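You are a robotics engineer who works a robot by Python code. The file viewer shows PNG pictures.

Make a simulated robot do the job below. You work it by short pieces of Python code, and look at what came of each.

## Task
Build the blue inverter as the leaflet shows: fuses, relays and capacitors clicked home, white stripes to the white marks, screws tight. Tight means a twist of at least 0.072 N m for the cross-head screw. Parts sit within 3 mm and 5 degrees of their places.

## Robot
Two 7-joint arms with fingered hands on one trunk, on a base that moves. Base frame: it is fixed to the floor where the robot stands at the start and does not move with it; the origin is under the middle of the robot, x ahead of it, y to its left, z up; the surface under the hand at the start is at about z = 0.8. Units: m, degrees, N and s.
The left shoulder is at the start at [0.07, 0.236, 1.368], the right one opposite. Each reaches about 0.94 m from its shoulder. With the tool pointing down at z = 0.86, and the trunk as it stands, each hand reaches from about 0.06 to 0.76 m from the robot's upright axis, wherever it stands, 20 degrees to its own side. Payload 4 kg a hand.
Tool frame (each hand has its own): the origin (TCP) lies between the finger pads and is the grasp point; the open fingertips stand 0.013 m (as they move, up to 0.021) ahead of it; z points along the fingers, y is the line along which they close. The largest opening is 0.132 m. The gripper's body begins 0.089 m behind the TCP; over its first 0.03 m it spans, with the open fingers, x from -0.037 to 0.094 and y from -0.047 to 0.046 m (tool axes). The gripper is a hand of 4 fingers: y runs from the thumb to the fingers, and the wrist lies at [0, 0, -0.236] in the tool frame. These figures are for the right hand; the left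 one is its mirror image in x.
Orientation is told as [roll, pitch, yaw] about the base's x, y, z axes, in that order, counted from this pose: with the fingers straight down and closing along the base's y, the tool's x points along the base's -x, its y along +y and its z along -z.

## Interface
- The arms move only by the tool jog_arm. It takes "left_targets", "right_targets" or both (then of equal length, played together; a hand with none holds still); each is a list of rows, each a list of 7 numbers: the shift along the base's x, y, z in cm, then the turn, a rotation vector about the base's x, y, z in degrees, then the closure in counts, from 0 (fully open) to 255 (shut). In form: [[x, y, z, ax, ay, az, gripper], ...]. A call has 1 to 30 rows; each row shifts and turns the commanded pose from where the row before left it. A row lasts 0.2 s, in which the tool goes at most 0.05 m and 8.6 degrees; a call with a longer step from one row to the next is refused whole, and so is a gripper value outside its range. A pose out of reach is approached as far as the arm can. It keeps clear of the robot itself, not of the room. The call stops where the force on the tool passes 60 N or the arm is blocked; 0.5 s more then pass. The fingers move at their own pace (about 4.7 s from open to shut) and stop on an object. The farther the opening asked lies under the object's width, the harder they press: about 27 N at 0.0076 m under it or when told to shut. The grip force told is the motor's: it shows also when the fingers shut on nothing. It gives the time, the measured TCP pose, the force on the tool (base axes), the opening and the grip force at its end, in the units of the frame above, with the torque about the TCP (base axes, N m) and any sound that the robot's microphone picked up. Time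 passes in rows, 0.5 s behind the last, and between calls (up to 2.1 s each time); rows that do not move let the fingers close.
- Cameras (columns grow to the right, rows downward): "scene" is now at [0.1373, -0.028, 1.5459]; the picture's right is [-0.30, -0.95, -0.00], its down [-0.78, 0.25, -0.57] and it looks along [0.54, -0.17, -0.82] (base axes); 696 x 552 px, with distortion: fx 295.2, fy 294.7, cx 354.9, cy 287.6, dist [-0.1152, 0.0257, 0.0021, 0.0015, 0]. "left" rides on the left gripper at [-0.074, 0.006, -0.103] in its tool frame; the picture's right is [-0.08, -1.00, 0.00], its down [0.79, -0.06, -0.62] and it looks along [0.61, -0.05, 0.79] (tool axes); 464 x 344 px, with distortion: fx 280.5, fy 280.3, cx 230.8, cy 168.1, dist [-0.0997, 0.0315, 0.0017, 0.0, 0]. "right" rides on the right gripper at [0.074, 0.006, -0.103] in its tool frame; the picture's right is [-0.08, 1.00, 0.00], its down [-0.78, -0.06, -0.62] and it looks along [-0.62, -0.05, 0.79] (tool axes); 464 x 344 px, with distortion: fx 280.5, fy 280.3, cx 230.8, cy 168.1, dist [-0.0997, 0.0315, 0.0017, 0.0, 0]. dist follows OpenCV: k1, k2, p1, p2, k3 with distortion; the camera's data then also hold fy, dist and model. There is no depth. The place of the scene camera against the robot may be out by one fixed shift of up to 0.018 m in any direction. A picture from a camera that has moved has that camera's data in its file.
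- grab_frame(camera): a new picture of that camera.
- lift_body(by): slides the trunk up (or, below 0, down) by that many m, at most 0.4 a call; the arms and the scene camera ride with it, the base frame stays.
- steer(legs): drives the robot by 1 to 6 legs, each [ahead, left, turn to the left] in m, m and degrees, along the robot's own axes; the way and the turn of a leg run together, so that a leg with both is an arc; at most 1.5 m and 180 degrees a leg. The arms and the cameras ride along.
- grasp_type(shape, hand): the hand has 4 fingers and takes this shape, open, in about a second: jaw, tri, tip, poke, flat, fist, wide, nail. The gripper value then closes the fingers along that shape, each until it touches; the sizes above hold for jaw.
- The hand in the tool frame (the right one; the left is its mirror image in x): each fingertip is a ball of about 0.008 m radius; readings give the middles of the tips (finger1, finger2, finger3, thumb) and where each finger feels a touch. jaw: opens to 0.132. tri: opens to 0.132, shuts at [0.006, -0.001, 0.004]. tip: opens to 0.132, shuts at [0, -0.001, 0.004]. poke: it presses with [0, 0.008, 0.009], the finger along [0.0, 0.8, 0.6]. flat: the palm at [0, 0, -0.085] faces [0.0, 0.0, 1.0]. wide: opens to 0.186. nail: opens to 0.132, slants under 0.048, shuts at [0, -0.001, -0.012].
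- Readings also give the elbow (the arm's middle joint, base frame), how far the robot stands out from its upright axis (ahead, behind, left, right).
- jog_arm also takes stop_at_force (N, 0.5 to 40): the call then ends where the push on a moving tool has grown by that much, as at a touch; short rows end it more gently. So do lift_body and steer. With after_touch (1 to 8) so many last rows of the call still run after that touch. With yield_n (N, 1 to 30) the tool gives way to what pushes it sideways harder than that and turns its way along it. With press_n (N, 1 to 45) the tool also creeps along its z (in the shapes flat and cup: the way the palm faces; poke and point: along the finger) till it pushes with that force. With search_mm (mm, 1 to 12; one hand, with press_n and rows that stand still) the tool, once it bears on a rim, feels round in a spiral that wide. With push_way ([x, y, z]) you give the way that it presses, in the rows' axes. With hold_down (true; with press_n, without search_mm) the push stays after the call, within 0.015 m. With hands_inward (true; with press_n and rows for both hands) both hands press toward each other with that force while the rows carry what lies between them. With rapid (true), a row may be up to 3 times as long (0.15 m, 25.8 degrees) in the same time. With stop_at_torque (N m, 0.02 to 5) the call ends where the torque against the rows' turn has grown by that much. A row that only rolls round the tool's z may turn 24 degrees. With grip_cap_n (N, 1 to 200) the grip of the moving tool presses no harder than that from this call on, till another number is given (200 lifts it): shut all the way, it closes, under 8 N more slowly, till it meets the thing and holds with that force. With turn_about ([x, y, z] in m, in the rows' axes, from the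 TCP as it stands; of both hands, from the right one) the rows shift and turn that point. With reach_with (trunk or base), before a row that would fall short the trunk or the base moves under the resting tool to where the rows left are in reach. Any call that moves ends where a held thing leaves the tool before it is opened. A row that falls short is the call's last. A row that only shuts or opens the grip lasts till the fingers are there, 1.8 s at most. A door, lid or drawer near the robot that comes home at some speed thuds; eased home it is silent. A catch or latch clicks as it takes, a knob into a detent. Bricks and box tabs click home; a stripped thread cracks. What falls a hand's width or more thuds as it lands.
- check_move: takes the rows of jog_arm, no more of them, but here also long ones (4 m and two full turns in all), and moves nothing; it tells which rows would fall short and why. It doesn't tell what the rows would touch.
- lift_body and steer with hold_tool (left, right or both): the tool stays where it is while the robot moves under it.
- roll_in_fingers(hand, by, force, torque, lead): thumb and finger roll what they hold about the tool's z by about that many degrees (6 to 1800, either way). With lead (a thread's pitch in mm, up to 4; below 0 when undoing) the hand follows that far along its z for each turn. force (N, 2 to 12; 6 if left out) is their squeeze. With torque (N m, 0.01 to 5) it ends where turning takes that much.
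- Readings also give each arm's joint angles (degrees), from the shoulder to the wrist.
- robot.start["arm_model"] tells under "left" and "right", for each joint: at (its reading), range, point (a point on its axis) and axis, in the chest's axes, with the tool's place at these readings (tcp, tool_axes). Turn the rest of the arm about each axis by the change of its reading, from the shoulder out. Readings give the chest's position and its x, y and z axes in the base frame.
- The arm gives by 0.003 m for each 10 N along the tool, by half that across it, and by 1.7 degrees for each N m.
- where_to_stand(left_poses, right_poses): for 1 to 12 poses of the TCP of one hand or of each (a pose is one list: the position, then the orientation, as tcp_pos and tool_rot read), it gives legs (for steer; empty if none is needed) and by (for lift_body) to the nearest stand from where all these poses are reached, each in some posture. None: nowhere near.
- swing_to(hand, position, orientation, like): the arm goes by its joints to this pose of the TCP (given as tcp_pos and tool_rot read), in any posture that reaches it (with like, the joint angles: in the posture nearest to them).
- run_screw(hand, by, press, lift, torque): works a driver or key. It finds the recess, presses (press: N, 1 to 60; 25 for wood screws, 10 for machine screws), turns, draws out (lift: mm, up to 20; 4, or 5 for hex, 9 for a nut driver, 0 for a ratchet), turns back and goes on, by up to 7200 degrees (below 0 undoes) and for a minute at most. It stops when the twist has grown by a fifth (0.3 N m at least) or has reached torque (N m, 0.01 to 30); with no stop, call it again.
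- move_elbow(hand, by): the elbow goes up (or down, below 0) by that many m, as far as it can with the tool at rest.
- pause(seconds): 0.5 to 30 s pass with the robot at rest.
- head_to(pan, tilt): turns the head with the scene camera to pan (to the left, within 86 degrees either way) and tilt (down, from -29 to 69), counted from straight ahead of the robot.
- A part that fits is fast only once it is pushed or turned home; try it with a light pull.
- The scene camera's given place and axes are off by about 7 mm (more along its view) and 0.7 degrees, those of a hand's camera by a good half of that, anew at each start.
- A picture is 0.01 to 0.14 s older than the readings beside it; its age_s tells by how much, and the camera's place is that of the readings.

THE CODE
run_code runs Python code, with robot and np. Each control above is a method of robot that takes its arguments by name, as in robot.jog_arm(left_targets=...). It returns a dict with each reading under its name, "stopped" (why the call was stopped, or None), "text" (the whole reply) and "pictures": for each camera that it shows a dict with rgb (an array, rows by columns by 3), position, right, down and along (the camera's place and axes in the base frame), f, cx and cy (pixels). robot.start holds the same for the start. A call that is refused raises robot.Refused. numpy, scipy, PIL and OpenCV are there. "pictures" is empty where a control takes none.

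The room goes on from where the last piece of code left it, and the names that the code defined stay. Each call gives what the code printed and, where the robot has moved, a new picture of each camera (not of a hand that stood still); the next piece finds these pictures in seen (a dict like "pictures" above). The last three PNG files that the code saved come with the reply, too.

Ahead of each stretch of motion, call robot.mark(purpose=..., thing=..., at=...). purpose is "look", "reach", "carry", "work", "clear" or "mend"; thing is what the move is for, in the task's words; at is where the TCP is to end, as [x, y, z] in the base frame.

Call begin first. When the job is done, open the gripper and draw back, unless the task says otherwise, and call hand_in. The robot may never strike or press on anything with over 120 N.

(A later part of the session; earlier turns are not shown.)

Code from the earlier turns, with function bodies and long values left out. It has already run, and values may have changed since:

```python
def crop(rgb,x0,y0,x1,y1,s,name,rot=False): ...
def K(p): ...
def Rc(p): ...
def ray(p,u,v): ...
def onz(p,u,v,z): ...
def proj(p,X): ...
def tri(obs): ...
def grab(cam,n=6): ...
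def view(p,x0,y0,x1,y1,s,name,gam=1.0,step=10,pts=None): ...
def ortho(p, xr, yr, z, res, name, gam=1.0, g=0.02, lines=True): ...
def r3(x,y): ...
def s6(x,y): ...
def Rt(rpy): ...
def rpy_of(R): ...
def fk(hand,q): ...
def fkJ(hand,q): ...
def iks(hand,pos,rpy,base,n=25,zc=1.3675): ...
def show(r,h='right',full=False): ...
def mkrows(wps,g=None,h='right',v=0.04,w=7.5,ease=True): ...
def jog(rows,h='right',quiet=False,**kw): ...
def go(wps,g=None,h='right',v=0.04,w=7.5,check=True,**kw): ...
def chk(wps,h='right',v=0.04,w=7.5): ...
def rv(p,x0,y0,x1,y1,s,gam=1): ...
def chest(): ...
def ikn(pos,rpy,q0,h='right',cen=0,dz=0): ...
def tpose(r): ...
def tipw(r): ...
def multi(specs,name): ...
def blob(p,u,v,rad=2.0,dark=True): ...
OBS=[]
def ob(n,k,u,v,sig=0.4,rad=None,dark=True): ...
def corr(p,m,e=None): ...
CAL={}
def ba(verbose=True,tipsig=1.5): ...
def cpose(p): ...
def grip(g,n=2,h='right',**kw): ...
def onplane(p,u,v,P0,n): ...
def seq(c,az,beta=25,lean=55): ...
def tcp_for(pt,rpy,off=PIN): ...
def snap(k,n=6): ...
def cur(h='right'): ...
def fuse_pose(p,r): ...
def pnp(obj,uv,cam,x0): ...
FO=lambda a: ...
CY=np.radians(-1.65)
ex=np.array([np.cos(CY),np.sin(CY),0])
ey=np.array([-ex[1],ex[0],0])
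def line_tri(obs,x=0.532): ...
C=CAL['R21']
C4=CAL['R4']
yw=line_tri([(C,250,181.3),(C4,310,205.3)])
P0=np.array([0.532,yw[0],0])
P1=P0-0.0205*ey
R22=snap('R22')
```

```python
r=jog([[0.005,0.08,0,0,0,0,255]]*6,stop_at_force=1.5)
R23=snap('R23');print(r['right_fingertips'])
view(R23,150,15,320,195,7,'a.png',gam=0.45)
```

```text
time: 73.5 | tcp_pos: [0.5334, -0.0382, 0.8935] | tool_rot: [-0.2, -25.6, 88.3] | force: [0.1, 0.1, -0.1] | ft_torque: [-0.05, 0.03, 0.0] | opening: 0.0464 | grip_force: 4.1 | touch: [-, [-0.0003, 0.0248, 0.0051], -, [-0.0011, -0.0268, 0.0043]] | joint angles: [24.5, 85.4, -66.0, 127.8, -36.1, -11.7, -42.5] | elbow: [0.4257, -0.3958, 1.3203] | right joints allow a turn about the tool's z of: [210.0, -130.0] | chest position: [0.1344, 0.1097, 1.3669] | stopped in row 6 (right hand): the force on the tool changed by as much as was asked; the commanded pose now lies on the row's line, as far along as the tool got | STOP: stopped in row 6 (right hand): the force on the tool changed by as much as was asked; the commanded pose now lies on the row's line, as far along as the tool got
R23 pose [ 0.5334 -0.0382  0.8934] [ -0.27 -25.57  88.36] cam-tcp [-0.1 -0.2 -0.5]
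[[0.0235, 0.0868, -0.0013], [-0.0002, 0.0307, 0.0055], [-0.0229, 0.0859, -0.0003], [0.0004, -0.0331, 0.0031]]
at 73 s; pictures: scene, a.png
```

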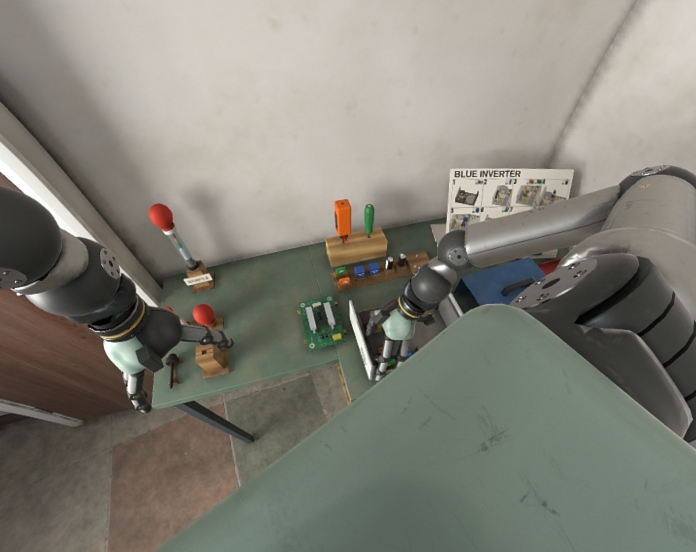

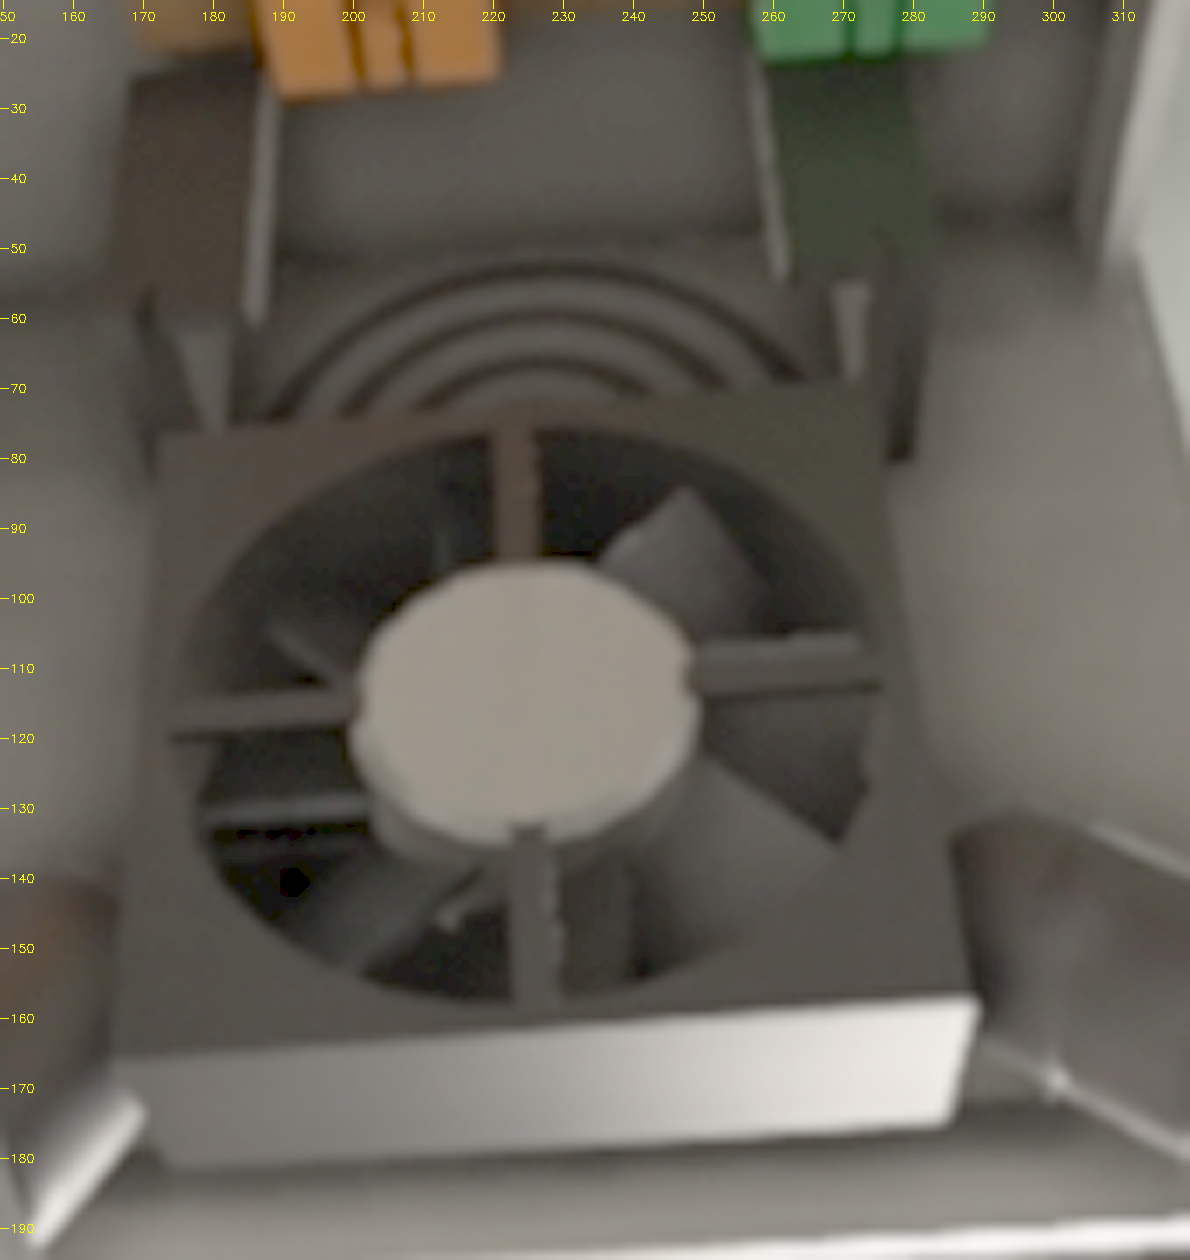

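```python
r=jog([[-0.015,0,-0.3,0,0,0,255]]*3+[[0,0,-0.2,0,0,0,255]]*4+[[0,0,-0.3,0,0,0,255]]*4+[[0,0,-0.2,0,0,0,255]]*5,stop_at_force=3)
R24=snap('R24');print(r['right_fingertips'])
view(R24,130,30,330,195,7,'a.png',gam=0.45)
```

```text
time: 77.4 | tcp_pos: [0.5317, -0.0391, 0.8569] | tool_rot: [-0.2, -25.6, 88.3] | force: [-0.8, 0.1, -0.3] | ft_torque: [-0.02, 0.01, 0.03] | opening: 0.0464 | grip_force: 4.0 | touch: [-, [0.0001, 0.0247, 0.0045], -, [-0.0004, -0.0252, 0.0029]] | joint angles: [21.9, 81.5, -67.8, 122.8, -32.8, -12.5, -46.8] | elbow: [0.4315, -0.3901, 1.2948] | right joints allow a turn about the tool's z of: [220.0, -120.0] | chest position: [0.1344, 0.1098, 1.3669] | stopped in row 16 (right hand): the force on the tool changed by as much as was asked; the commanded pose now lies on the row's line, as far along as the tool got | STOP: stopped in row 16 (right hand): the force on the tool changed by as much as was asked; the commanded pose now lies on the row's line, as far along as the tool got
R24 pose [ 0.5318 -0.0391  0.857 ] [ -0.22 -25.63  88.45] cam-tcp [0.7 0.  0.4]
[[0.0235, 0.0868, -0.0013], [-0.0002, 0.0307, 0.0055], [-0.0229, 0.0859, -0.0003], [0.0004, -0.0331, 0.0031]]
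at 77 s; pictures: scene, right, a.png
```

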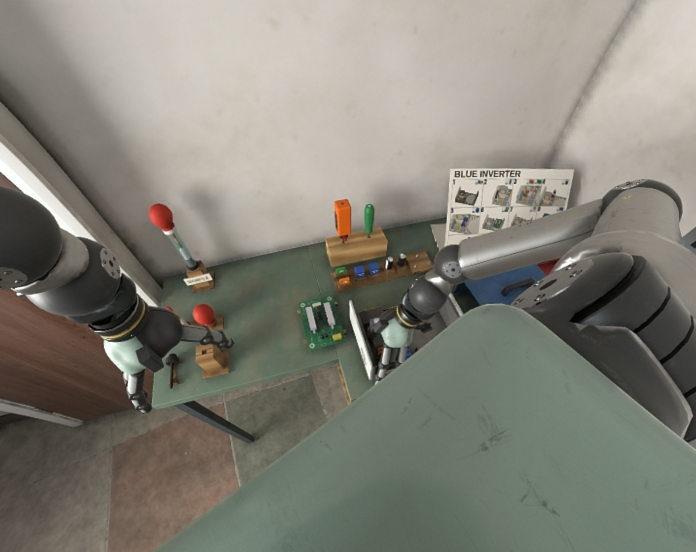

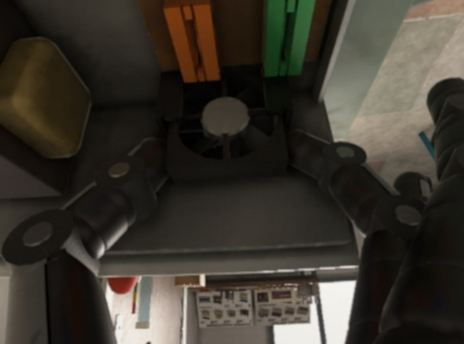

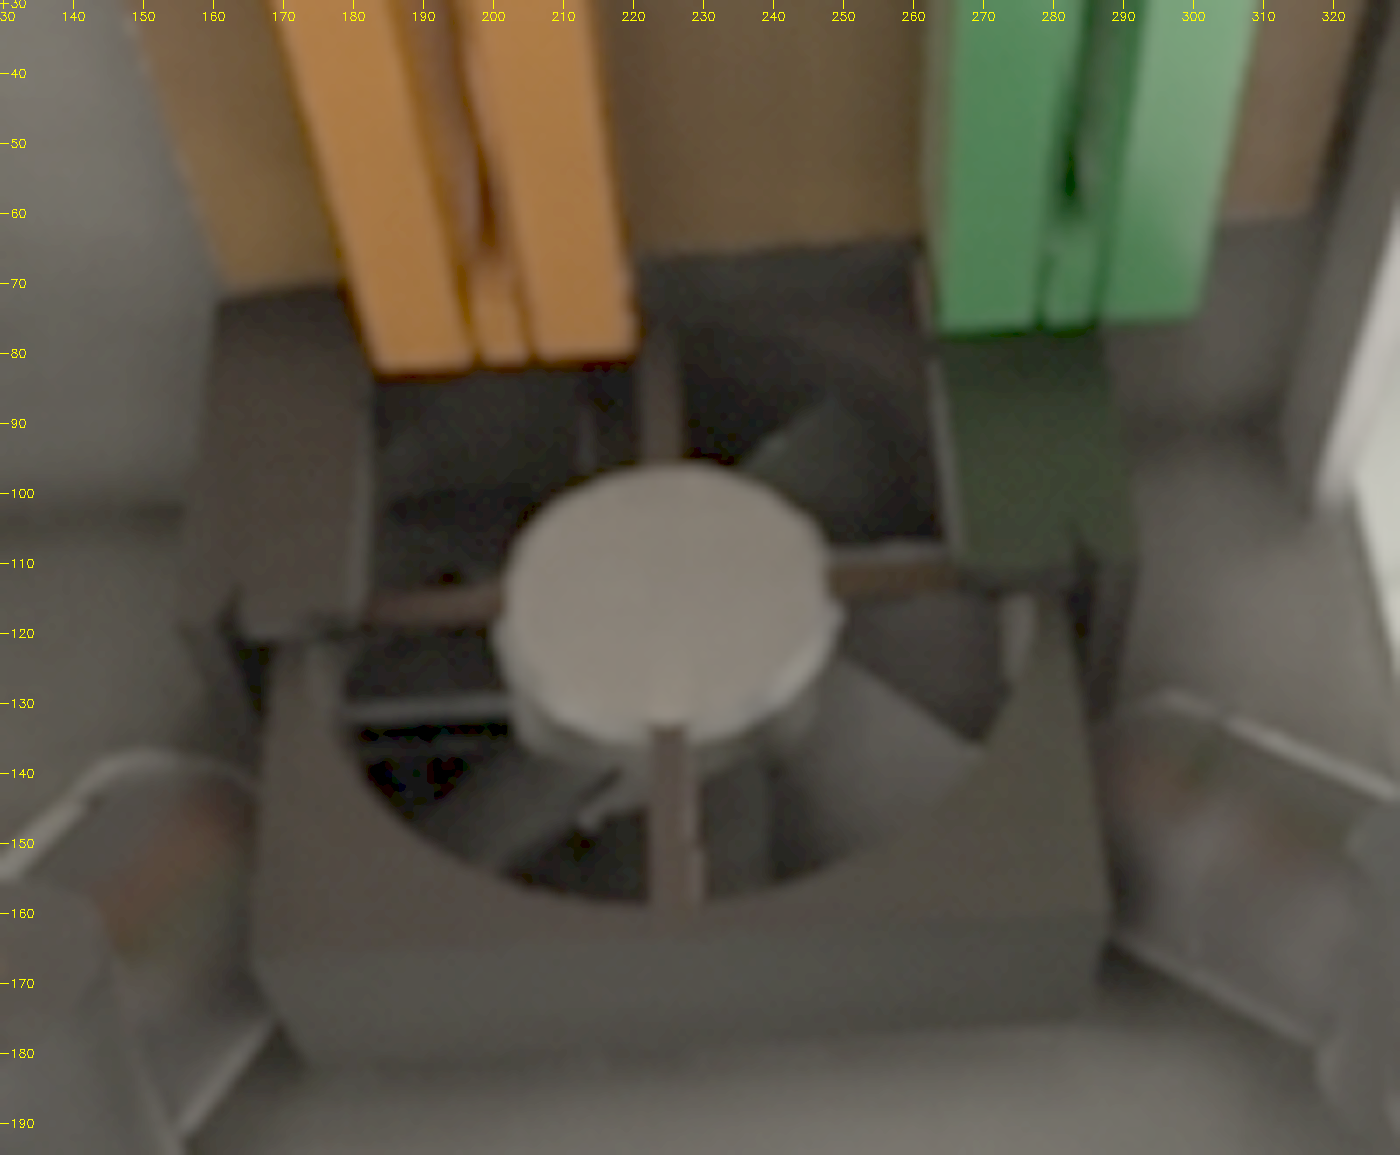

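```python
for n,a in [('gFi',(179.5,120.5)),('gNi',(267.5,112)),('gFb',(160.6,72.6)),('o1',(183,83.5)),('o2',(220.8,80.6)),('gr1',(263.7,77.5)),('gr2',(301,74.8))]: ob(n,'R24',*a,0.6)
OBS[:]=[o for o in OBS if not(o[1] in('S0','S3') and o[0] in('o1','o2','gr1','gr2'))]
ba(False);X=CAL['X'];TC=CAL['tool']
for n in ['gFi','gNi','gFb','o1','o2','gr1','gr2','stFL','stNL']: print(n,X[n],CAL['sd'][n].round(1))
multi([(CAL['R9'],40,5,185,170,5,0.7),(CAL['R2'],230,100,280,160,12,0.7),(CAL['R8'],0,0,100,55,7,0.7)],'a.png')
multi([(CAL['R2'],125,130,265,290,5,0.7),(CAL['S3'],320,192,395,275,9,0.7)],'b.png')
multi([(CAL['S0'],275,168,350,250,9,0.7),(CAL['R9'],0,140,150,260,5,0.7),(CAL['R10'],0,140,150,300,3,0.7)],'c.png')
```

```text
mount R [ 1.6 -0.3  6.6] [-0.32 -0.26 -0.01] sd [0.4 0.3 0.5] [0.08 0.08 0.09]  S [-3.4 17.7 -9.6] [-0.99 -0.43  0.94]
gFi [ 0.5518 -0.0497  0.8427] [0.6 1.5 1.5]
gNi [ 0.5138 -0.0484  0.8416] [0.6 1.9 1.8]
gFb [ 0.5624 -0.0495  0.8133] [0.6 1.5 1.8]
o1 [ 0.5488 -0.0564  0.8283] [0.5 1.4 1.6]
o2 [ 0.5326 -0.0565  0.8291] [0.5 1.6 1.9]
gr1 [ 0.5145 -0.0543  0.8271] [0.6 1.8 2.1]
gr2 [ 0.4983 -0.0541  0.8273] [0.8 1.9 2.2]
stFL [ 0.637  -0.1743  0.8223] [0.8 0.6 2.3]
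stNL [ 0.5012 -0.1709  0.8256] [0.6 0.6 1.8]
at 77 s; pictures: a.png, b.png, c.png
```

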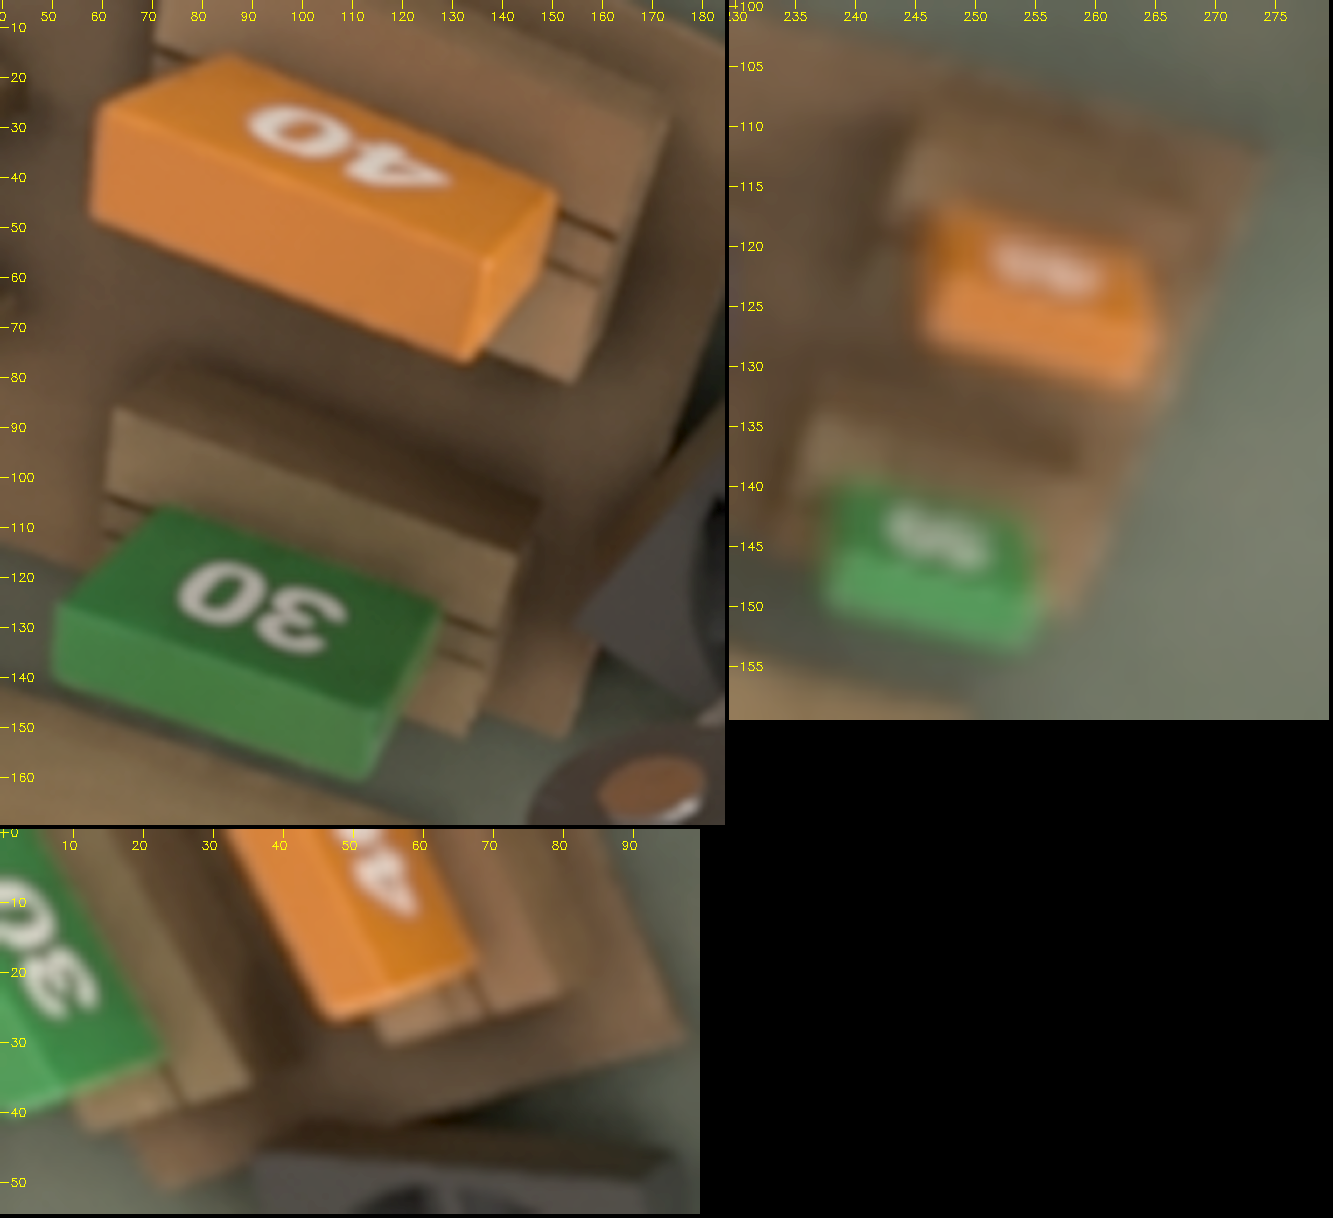

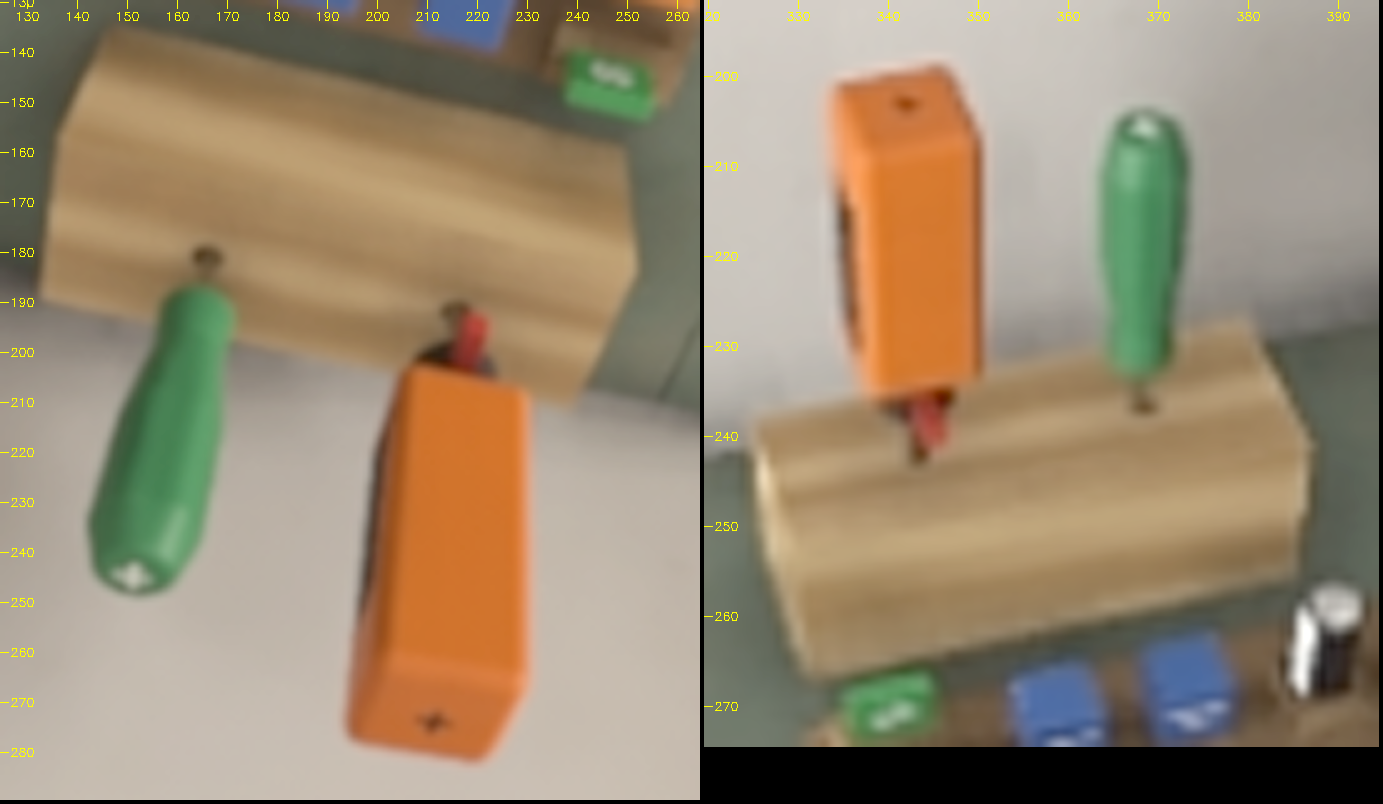

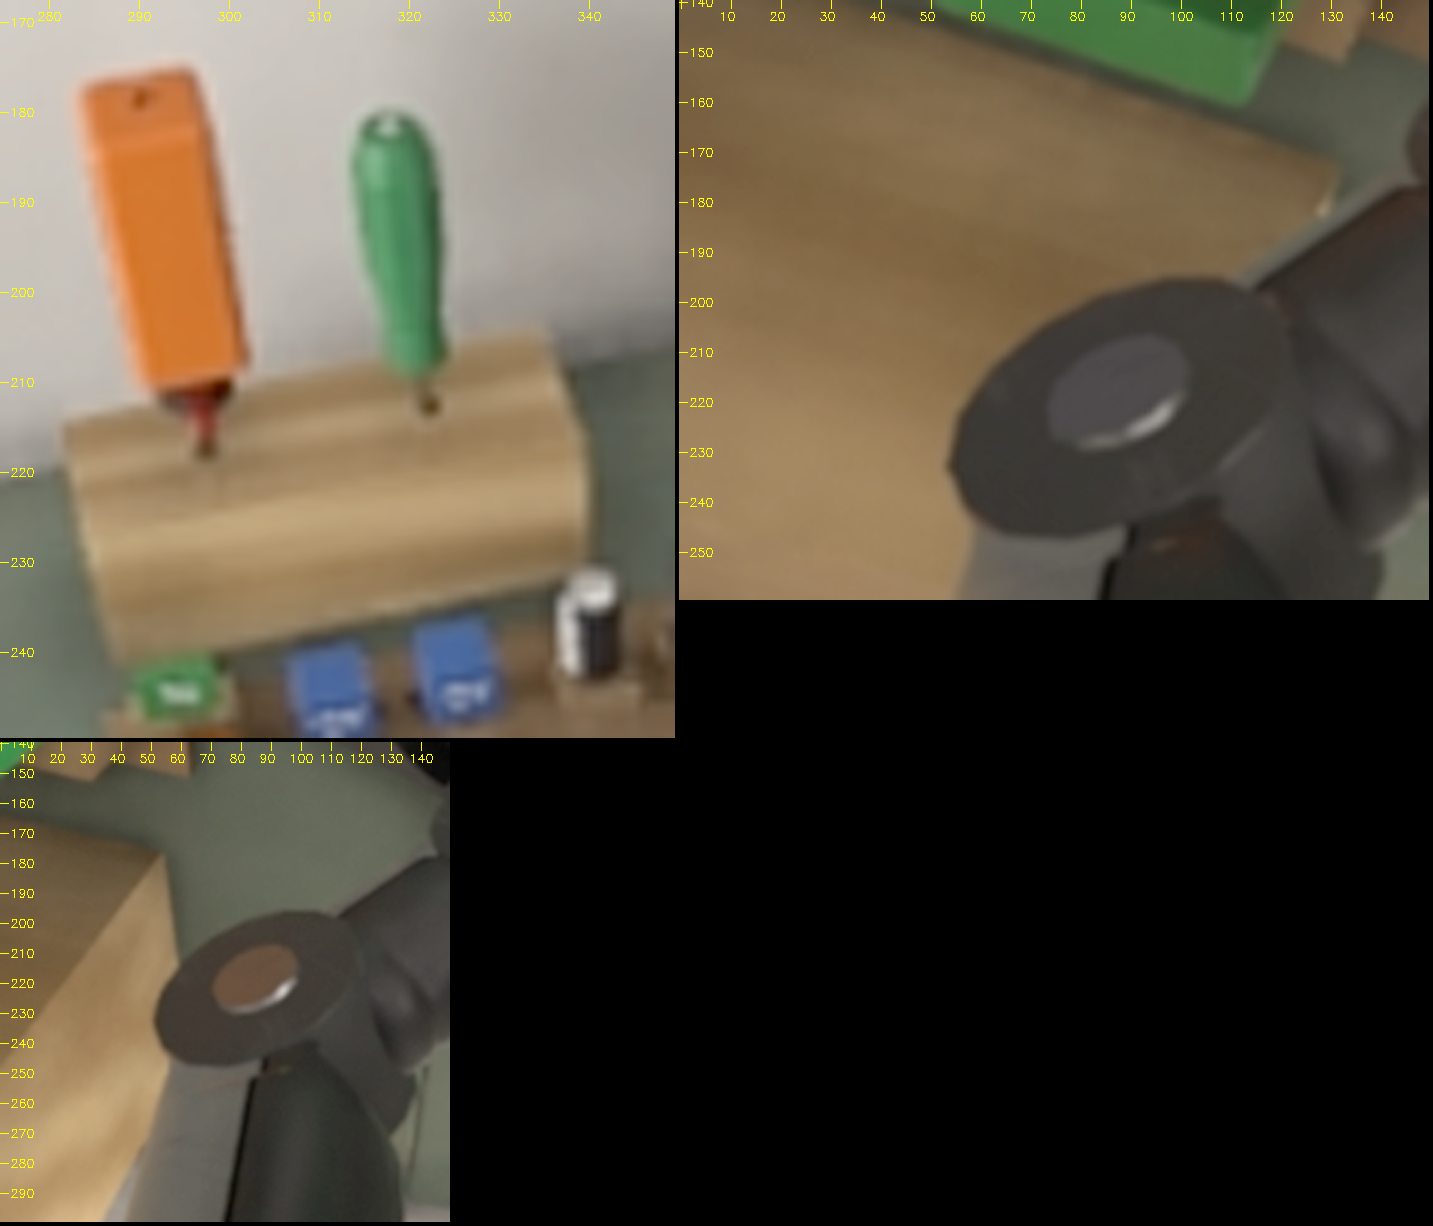

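```python
def obs(n,d,sig=0.5):
    for k,(u_,v_) in d.items(): ob(n,k,u_,v_,sig)
obs('oFL',{'R9':(133.3,77.6),'R8':(46.8,27.5),'R2':(263.7,132.3)})
obs('oFR',{'R9':(57.4,47.7),'R2':(245.3,128.3)})
obs('oNL',{'R9':(136.6,56.5),'R8':(55,24.3)})
obs('oNLb',{'R9':(151.2,43),'R8':(68,18.5)})
obs('nFL',{'R9':(112.3,161),'R2':(254.3,154.2)})
obs('nFR',{'R9':(49.8,140.3),'R2':(237.3,150.3)})
obs('nNLb',{'R9':(128.3,126),'R8':(23.5,32)})
obs('hNL',{'R9':(143,115.5),'R8':(36,35.8)})
obs('hoFL',{'R9':(154,81.3),'R8':(56,30.8)})
obs('trFL',{'R9':(152.5,152.3),'R8':(24,51.3)})
obs('trNL',{'R9':(199.5,21.5),'R8':(97.7,29.7),'R2':(274.7,112.3)})
obs('blkNL',{'R9':(132,173),'R10':(55,177),'R2':(249.5,159),'S3':(331,267),'S0':(287.3,241.5)},1.0)
obs('dTop',{'R2':(211,273.8),'S3':(342,203),'S0':(290.3,178.2)},0.3)
obs('dHole',{'R2':(215.7,192),'S3':(343.3,242.3),'S0':(297.4,217.7)})
obs('sTop',{'R2':(151.1,244.9),'S3':(368.4,205.5),'S0':(317.7,181.5)},0.3)
obs('sHole',{'R2':(166,181.2),'S3':(368.4,236.5),'S0':(322.3,212.5)})
ba();X=CAL['X'];TC=CAL['tool']
for n in ['oFL','oFR','oNL','oNLb','nFL','nFR','nNLb','hNL','trFL','trNL','blkNL','dTop','dHole','sTop','sHole','o1','o2','gr1','gr2','stFL','stNL']: print(n,X[n],CAL['sd'][n].round(1))
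zt=X['dTop'][2];print('driver top corners',[onz(CAL['R2'],u_,v_,zt) for u_,v_ in [(200.5,261),(230.5,265.5),(222,282.5),(193.5,278)]])
print('block top front',[onz(CAL['R2'],u_,v_,X['dHole'][2]) for u_,v_ in [(136,158),(252,183.5),(239,211),(132.5,189)]])
```

```text
L2 [ 0. -0.  0.] [-0. -0.  0.] rms 0.0 []
R0 [ 0.9 -1.3  0.4] [-0.02 -0.01 -0.03] rms 0.29 []
R10 [0.3 0.2 0. ] [ 0.01 -0.01 -0.01] rms 0.27 []
R11 [0.8 0.1 0.2] [-0.   -0.03  0.02] rms 0.25 []
R18 [-0.2  0.7 -0. ] [-0.    0.    0.03] rms 0.05 []
R19 [ 0.3 -0.8  0.1] [-0.02 -0.01 -0.02] rms 0.06 []
R2 [-0.2  0.1 -0.2] [ 0.01  0.03 -0.01] rms 0.25 [('oFR', array([ 0.2, -1. ]))]
R21 [-0.6  0.  -0.1] [-0.    0.02  0.02] rms 0.43 [('gNi', array([-0.2, -1.2]))]
R24 [0.9 0.  0. ] [ 0.   -0.02 -0.02] rms 0.37 [('gFi', array([-0.9, -0.4]))]
R4 [-0.  -0.2  0. ] [-0.01 -0.02  0.  ] rms 0.38 [('gFi', array([1.2, 0.8]))]
R5 [ 0.2  0.3 -0.1] [ 0.02 -0.01  0.  ] rms 0.21 []
R6 [-0.1 -0.5 -0.2] [-0.02  0.01 -0.01] rms 0.09 []
R8 [-0.3  0.2 -0.1] [0.01 0.02 0.01] rms 0.19 []
R9 [-1.  -0.   0.2] [-0.01  0.03  0.06] rms 0.4 [('bFL', array([ 0.5, -1.8]))]
S0 [ 0.5 -0.3  0.4] [ 0.   -0.02 -0.03] rms 0.62 [('stFL', array([ 0. , -1.1])), ('bFR', array([ 0.1, -2.1]))]
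S3 [-0.  0. -0.] [-0.01  0.02  0.03] rms 0.27 []
tips [-1.3 -0.1  0.3 -0.3  0.2  0.9 -0.6 -0.3 -0.8  0.  -1.3 -0.1]
mount R [ 1.7 -0.2  6.6] [-0.37 -0.24  0.01] sd [0.4 0.3 0.5] [0.08 0.08 0.09]  S [ 0.2  3.8 -4.7] [ 0.03 -0.17  0.7 ]
oFL [ 0.7922 -0.0227  0.8396] [0.9 0.4 1.6]
oFR [ 0.7932 -0.0526  0.8363] [0.8 0.7 1.5]
oNL [ 0.7831 -0.023   0.8418] [0.9 0.4 1.9]
oNLb [ 0.7848 -0.0232  0.8164] [0.9 0.4 2.2]
nFL [ 0.8366 -0.0237  0.8378] [1.6 0.5 1.8]
nFR [ 0.8372 -0.0531  0.8368] [1.2 0.7 1.4]
nNLb [ 0.8303 -0.024   0.8152] [2.1 0.5 3.1]
hNL [ 0.8213 -0.0182  0.8151] [2.2 0.5 3.4]
trFL [ 0.8495 -0.0084  0.8043] [4.2 0.5 5.5]
trNL [ 0.7714 -0.0073  0.8013] [0.7 0.4 1.8]
blkNL [ 0.8758 -0.0171  0.7992] [1.6 0.8 1.8]
dTop [ 0.9121 -0.0708  1.0228] [3.3 0.8 2.2]
dHole [ 0.9107 -0.0705  0.8675] [4.1 0.9 4.4]
sTop [ 0.9218 -0.1542  0.9874] [5.1 0.8 3.7]
sHole [ 0.9081 -0.156   0.8696] [5.7 1.1 6.1]
o1 [ 0.5488 -0.0565  0.8284] [0.5 1.4 1.6]
o2 [ 0.5326 -0.0566  0.8292] [0.4 1.6 1.9]
gr1 [ 0.5145 -0.0544  0.8272] [0.6 1.8 2.1]
gr2 [ 0.4984 -0.0542  0.8273] [0.8 1.9 2.2]
stFL [ 0.6376 -0.1739  0.8199] [0.7 0.5 1.9]
stNL [ 0.5008 -0.1706  0.8242] [0.6 0.6 1.6]
driver top corners [array([ 0.8874, -0.0897,  1.0228]), array([ 0.8869, -0.0516,  1.0228]), array([ 0.9288, -0.0517,  1.0228]), array([ 0.9281, -0.0907,  1.0228])]
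block top front [array([ 0.8746, -0.2085,  0.8675]), array([ 0.876 , -0.0166,  0.8675]), array([ 0.945 , -0.0185,  0.8675]), array([ 0.9427, -0.2098,  0.8675])]
at 77 s; pictures: none, as the robot has not moved
```

```python
robot.mark(purpose="clear",thing="fan",at=[0.54,-0.055,0.905])
r=grip(140,1,quiet=True)
r=go([((0.533,-0.044,0.88),(0,-24,88.4)),((0.54,-0.058,0.905),(0,-18,88.4))],v=0.025,quiet=True)
R25=snap('R25')
robot.mark(purpose="reach",thing="orange fuse",at=[0.787,-0.038,0.834])
r=go([((0.60,-0.062,0.94),(0,-10,89)),((0.75,-0.05,0.935),(0,0,89.5)),((0.789,-0.042,0.915),None),((0.788,-0.040,0.865),None)],g=212)
R26=snap('R26');print(r['right_fingertips'])
view(R25,100,0,360,180,5,'a.png',gam=0.5)
view(R26,90,40,330,200,6,'b.png',gam=0.6,pts=[X[n] for n in ['oFL','oFR','oNL','nFL','nFR']])
```

```text
R25 pose [ 0.5402 -0.057   0.9059] [ -0.07 -17.97  88.39] cam-tcp [ 0.9 -2.1 -1.1]
time: 82.6 | tcp_pos: [0.7888, -0.0405, 0.8648] | tool_rot: [0.3, 0.1, 89.7] | force: [-0.4, -0.1, -0.5] | ft_torque: [-0.01, 0.0, -0.01] | opening: 0.0206 | grip_force: 0.1 | joint angles: [72.7, 46.1, -96.1, 71.5, -68.6, -5.5, -44.7] | elbow: [0.5897, -0.2141, 1.286] | right joints allow a turn about the tool's z of: [220.0, -150.0] | chest position: [0.1352, 0.1109, 1.3681] | STOP: None
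R26 pose [ 0.7888 -0.0406  0.8647] [ 0.24  0.06 89.73] cam-tcp [ 0.3 -0.9 -0.9]
[[0.0235, 0.1004, -0.0097], [0.0001, 0.0173, 0.0048], [-0.0235, 0.1003, -0.0101], [0.0001, -0.0202, 0.0035]]
at 83 s; pictures: scene, right, a.png, b.png
```

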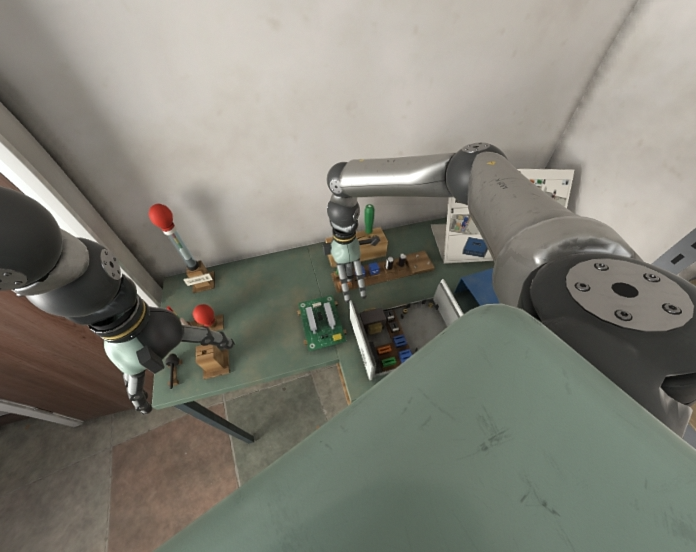

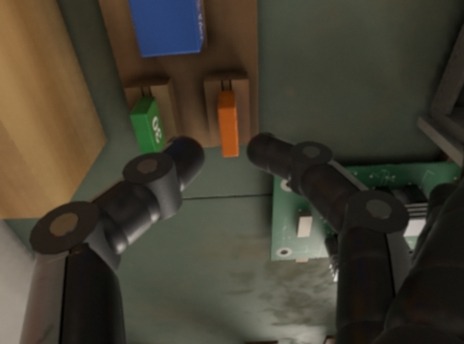

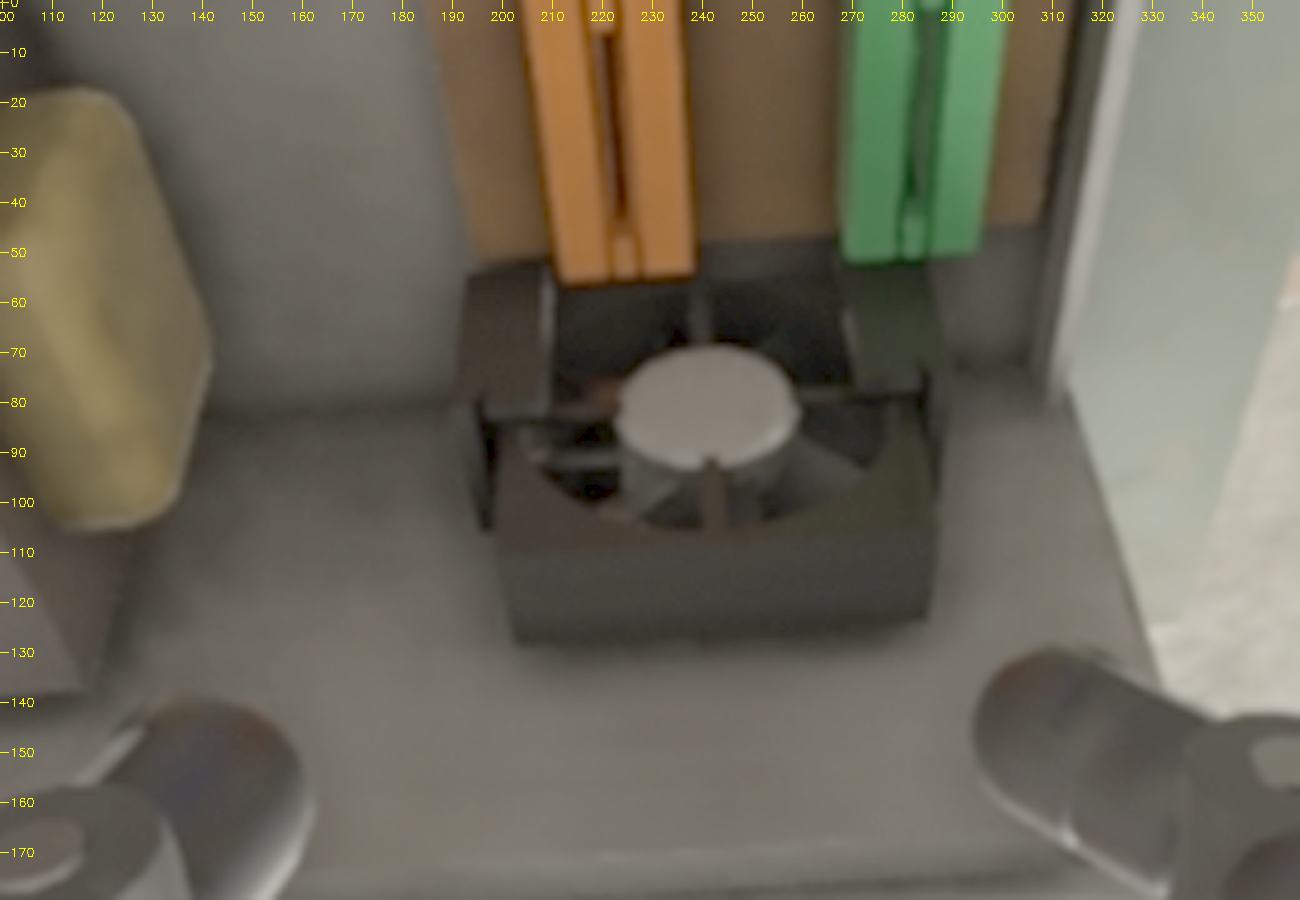

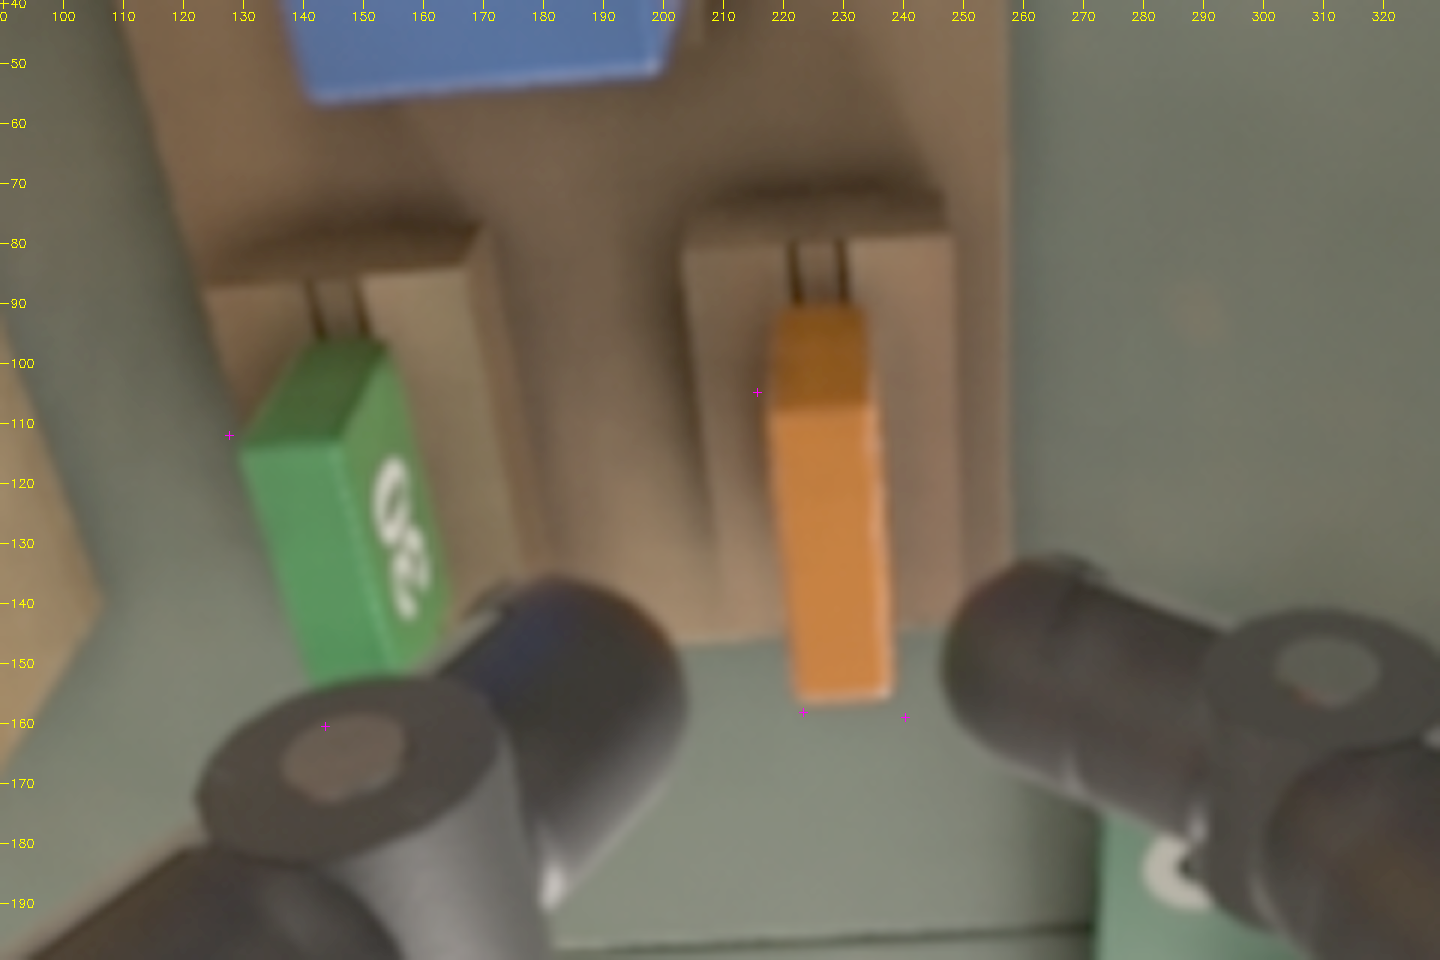

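```python
for n,a in [('oFL',(221.8,157)),('oFR',(217.2,108)),('oNL',(238.8,156)),('nFR',(129,114.8)),('blkNL',(107,140))]: ob(n,'R26',*a,0.5)
obs('oNR',{'R26':(235.5,106.8),'R9':(59.8,26)});obs('nNR',{'R26':(146,113.2),'R9':(50.8,125.3)});obs('oNRb',{'R26':(233.7,89.8),'R9':(85,15)});obs('nNRb',{'R26':(154,96),'R9':(72,105)})
obs('hNR',{'R26':(167.5,84),'R9':(62.3,85.7)})
for n,a in [('gFb',(193,54.5)),('o1',(211.3,56.5)),('o2',(238.7,54.6)),('gr1',(268.3,52.5)),('gr2',(295.8,50.6))]: ob(n,'R25',*a,0.6)
ob('bFL','R26',283.5,252,0.5,2.5)
ba(False);X=CAL['X'];TC=CAL['tool']
for n in ['oFL','oFR','oNL','oNR','oNLb','oNRb','nFL','nFR','nNR','nNLb','nNRb','blkNL','o1','o2','gr1','gr2']: print(n,X[n],CAL['sd'][n].round(1))
C=CAL['R26'];zt=np.mean([X[n][2] for n in ['oFL','oFR','oNL','oNR','nFR','nNR']])
Q=np.array([onz(C,*a,zt) for a in [(221.8,157),(217.2,108),(235.5,106.8),(238.8,156)]]);print(Q,Q.mean(0));d=Q[0]+Q[3]-Q[1]-Q[2];yaw=np.degrees(np.arctan2(d[1],d[0]));print(yaw)
print('block top edge',[onplane(C,*a,[0.876,0,0],[1,0,0]) for a in [(0,218),(20,218)]])
```

```text
mount R [ 1.7 -0.2  6.5] [-0.39 -0.21  0.  ] sd [0.3 0.3 0.5] [0.08 0.07 0.08]  S [ 0.2  3.7 -4.8] [ 0.03 -0.18  0.7 ]
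oFL [ 0.7932 -0.0228  0.8378] [0.4 0.4 0.7]
oFR [ 0.7927 -0.0519  0.8376] [0.4 0.4 0.7]
oNL [ 0.7842 -0.0233  0.839 ] [0.4 0.4 0.7]
oNR [ 0.7842 -0.0516  0.8377] [0.4 0.4 0.7]
oNLb [ 0.7852 -0.0233  0.8153] [0.8 0.4 2. ]
oNRb [ 0.7843 -0.0518  0.8161] [0.4 0.4 0.8]
nFL [ 0.8367 -0.0237  0.8379] [1.5 0.5 1.8]
nFR [ 0.8366 -0.0525  0.8378] [0.5 0.4 0.7]
nNR [ 0.828  -0.0524  0.8378] [0.5 0.4 0.7]
nNLb [ 0.8313 -0.0241  0.8137] [2.  0.5 2.9]
nNRb [ 0.8285 -0.0525  0.8166] [0.5 0.4 0.8]
blkNL [ 0.8749 -0.0171  0.7996] [0.6 0.5 0.9]
o1 [ 0.5486 -0.0561  0.828 ] [0.4 1.2 1.5]
o2 [ 0.5323 -0.056   0.8285] [0.4 1.4 1.7]
gr1 [ 0.5142 -0.0542  0.8269] [0.5 1.5 1.9]
gr2 [ 0.4979 -0.054   0.8271] [0.7 1.6 1.9]
[[ 0.7934 -0.0229  0.838 ]
 [ 0.7927 -0.052   0.838 ]
 [ 0.7838 -0.0519  0.838 ]
 [ 0.7841 -0.0227  0.838 ]] [ 0.7885 -0.0374  0.838 ]
89.06933770477497
block top edge [array([ 0.876 , -0.0413,  0.8936]), array([ 0.876 , -0.034 ,  0.8869])]
at 83 s; pictures: none, as the robot has not moved
```

```python
print('block top corner',onplane(C,60,218,[0,-0.017,0],[0,1,0]))
o=(0,0,89.2);t=tcp_for((0.7885,-0.0374,0.830),o)
r=go([(t+[0,0,0.018],o),(t,o)],v=0.015)
R27=snap('R27',3)
r=grip(255,2,grip_cap_n=12);print(r['right_fingertips'])
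R28=snap('R28',3)
robot.mark(purpose="carry",thing="orange fuse",at=[0.54,-0.074,0.846])
r=jog([[0,0,0.6,0,0,0,255],[0,0,0.8,0,0,0,255],[0,0,1.2,0,0,0,255],[0,0,1.5,0,0,0,255]])
R29=snap('R29',4)
multi([(R27,170,105,290,205,6,0.6),(R28,170,105,290,205,6,0.6),(R29,170,105,290,205,6,0.6)],'a.png')
```

```text
block top corner [ 0.8737 -0.017   0.8715]
time: 83.8 | tcp_pos: [0.7866, -0.0364, 0.8331] | tool_rot: [0.3, 0.1, 89.2] | force: [-0.3, -0.3, -0.5] | ft_torque: [0.04, -0.01, 0.04] | opening: 0.0216 | grip_force: 0.0 | joint angles: [69.8, 43.7, -96.7, 67.6, -65.3, -5.6, -45.7] | elbow: [0.5936, -0.2, 1.2705] | right joints allow a turn about the tool's z of: [230.0, -150.0] | chest position: [0.1353, 0.1111, 1.3681] | STOP: None
R27 pose [ 0.7867 -0.0364  0.8332] [ 0.3   0.06 89.26] cam-tcp [ 0.4 -0.3  0.3]
time: 85.5 | tcp_pos: [0.7867, -0.0364, 0.8333] | tool_rot: [0.2, 0.0, 89.2] | force: [-0.1, -1.1, -0.5] | mean force: [0.21, 0.11, 0.02] | ft_torque: [0.0, -0.01, 0.0] | opening: 0.0047 | grip_force: 11.8 | touch: [-, [-0.0006, 0.0058, 0.0041], -, [-0.0002, -0.0034, 0.0043]] | joint angles: [69.8, 43.8, -96.6, 67.6, -65.3, -5.6, -45.6] | elbow: [0.5895, -0.2055, 1.2717] | right joints allow a turn about the tool's z of: [230.0, -150.0] | chest position: [0.1352, 0.1111, 1.3681] | STOP: None
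[[0.0226, 0.0881, -0.0013], [0.0006, 0.0099, 0.0047], [-0.0231, 0.0892, -0.0031], [-0.0002, -0.0095, 0.0027]]
R28 pose [ 0.7868 -0.0364  0.8334] [ 0.23  0.   89.25] cam-tcp [ 0.4 -0.3  0.5]
time: 86.7 | tcp_pos: [0.786, -0.0366, 0.8748] | tool_rot: [0.2, 0.1, 89.2] | force: [-0.2, 0.1, -0.8] | ft_torque: [0.0, -0.01, 0.02] | opening: 0.0047 | grip_force: 11.7 | touch: [-, [0.0, 0.0055, 0.0039], -, [-0.0005, -0.0039, 0.0036]] | joint angles: [73.2, 46.6, -95.0, 73.1, -70.1, -6.0, -43.2] | elbow: [0.5908, -0.2198, 1.2907] | right joints allow a turn about the tool's z of: [220.0, -150.0] | chest position: [0.135, 0.111, 1.368] | STOP: None
R29 pose [ 0.7861 -0.0366  0.8748] [ 0.18  0.06 89.25] cam-tcp [0.8 0.1 0.2]
at 87 s; pictures: scene, right, a.png
```

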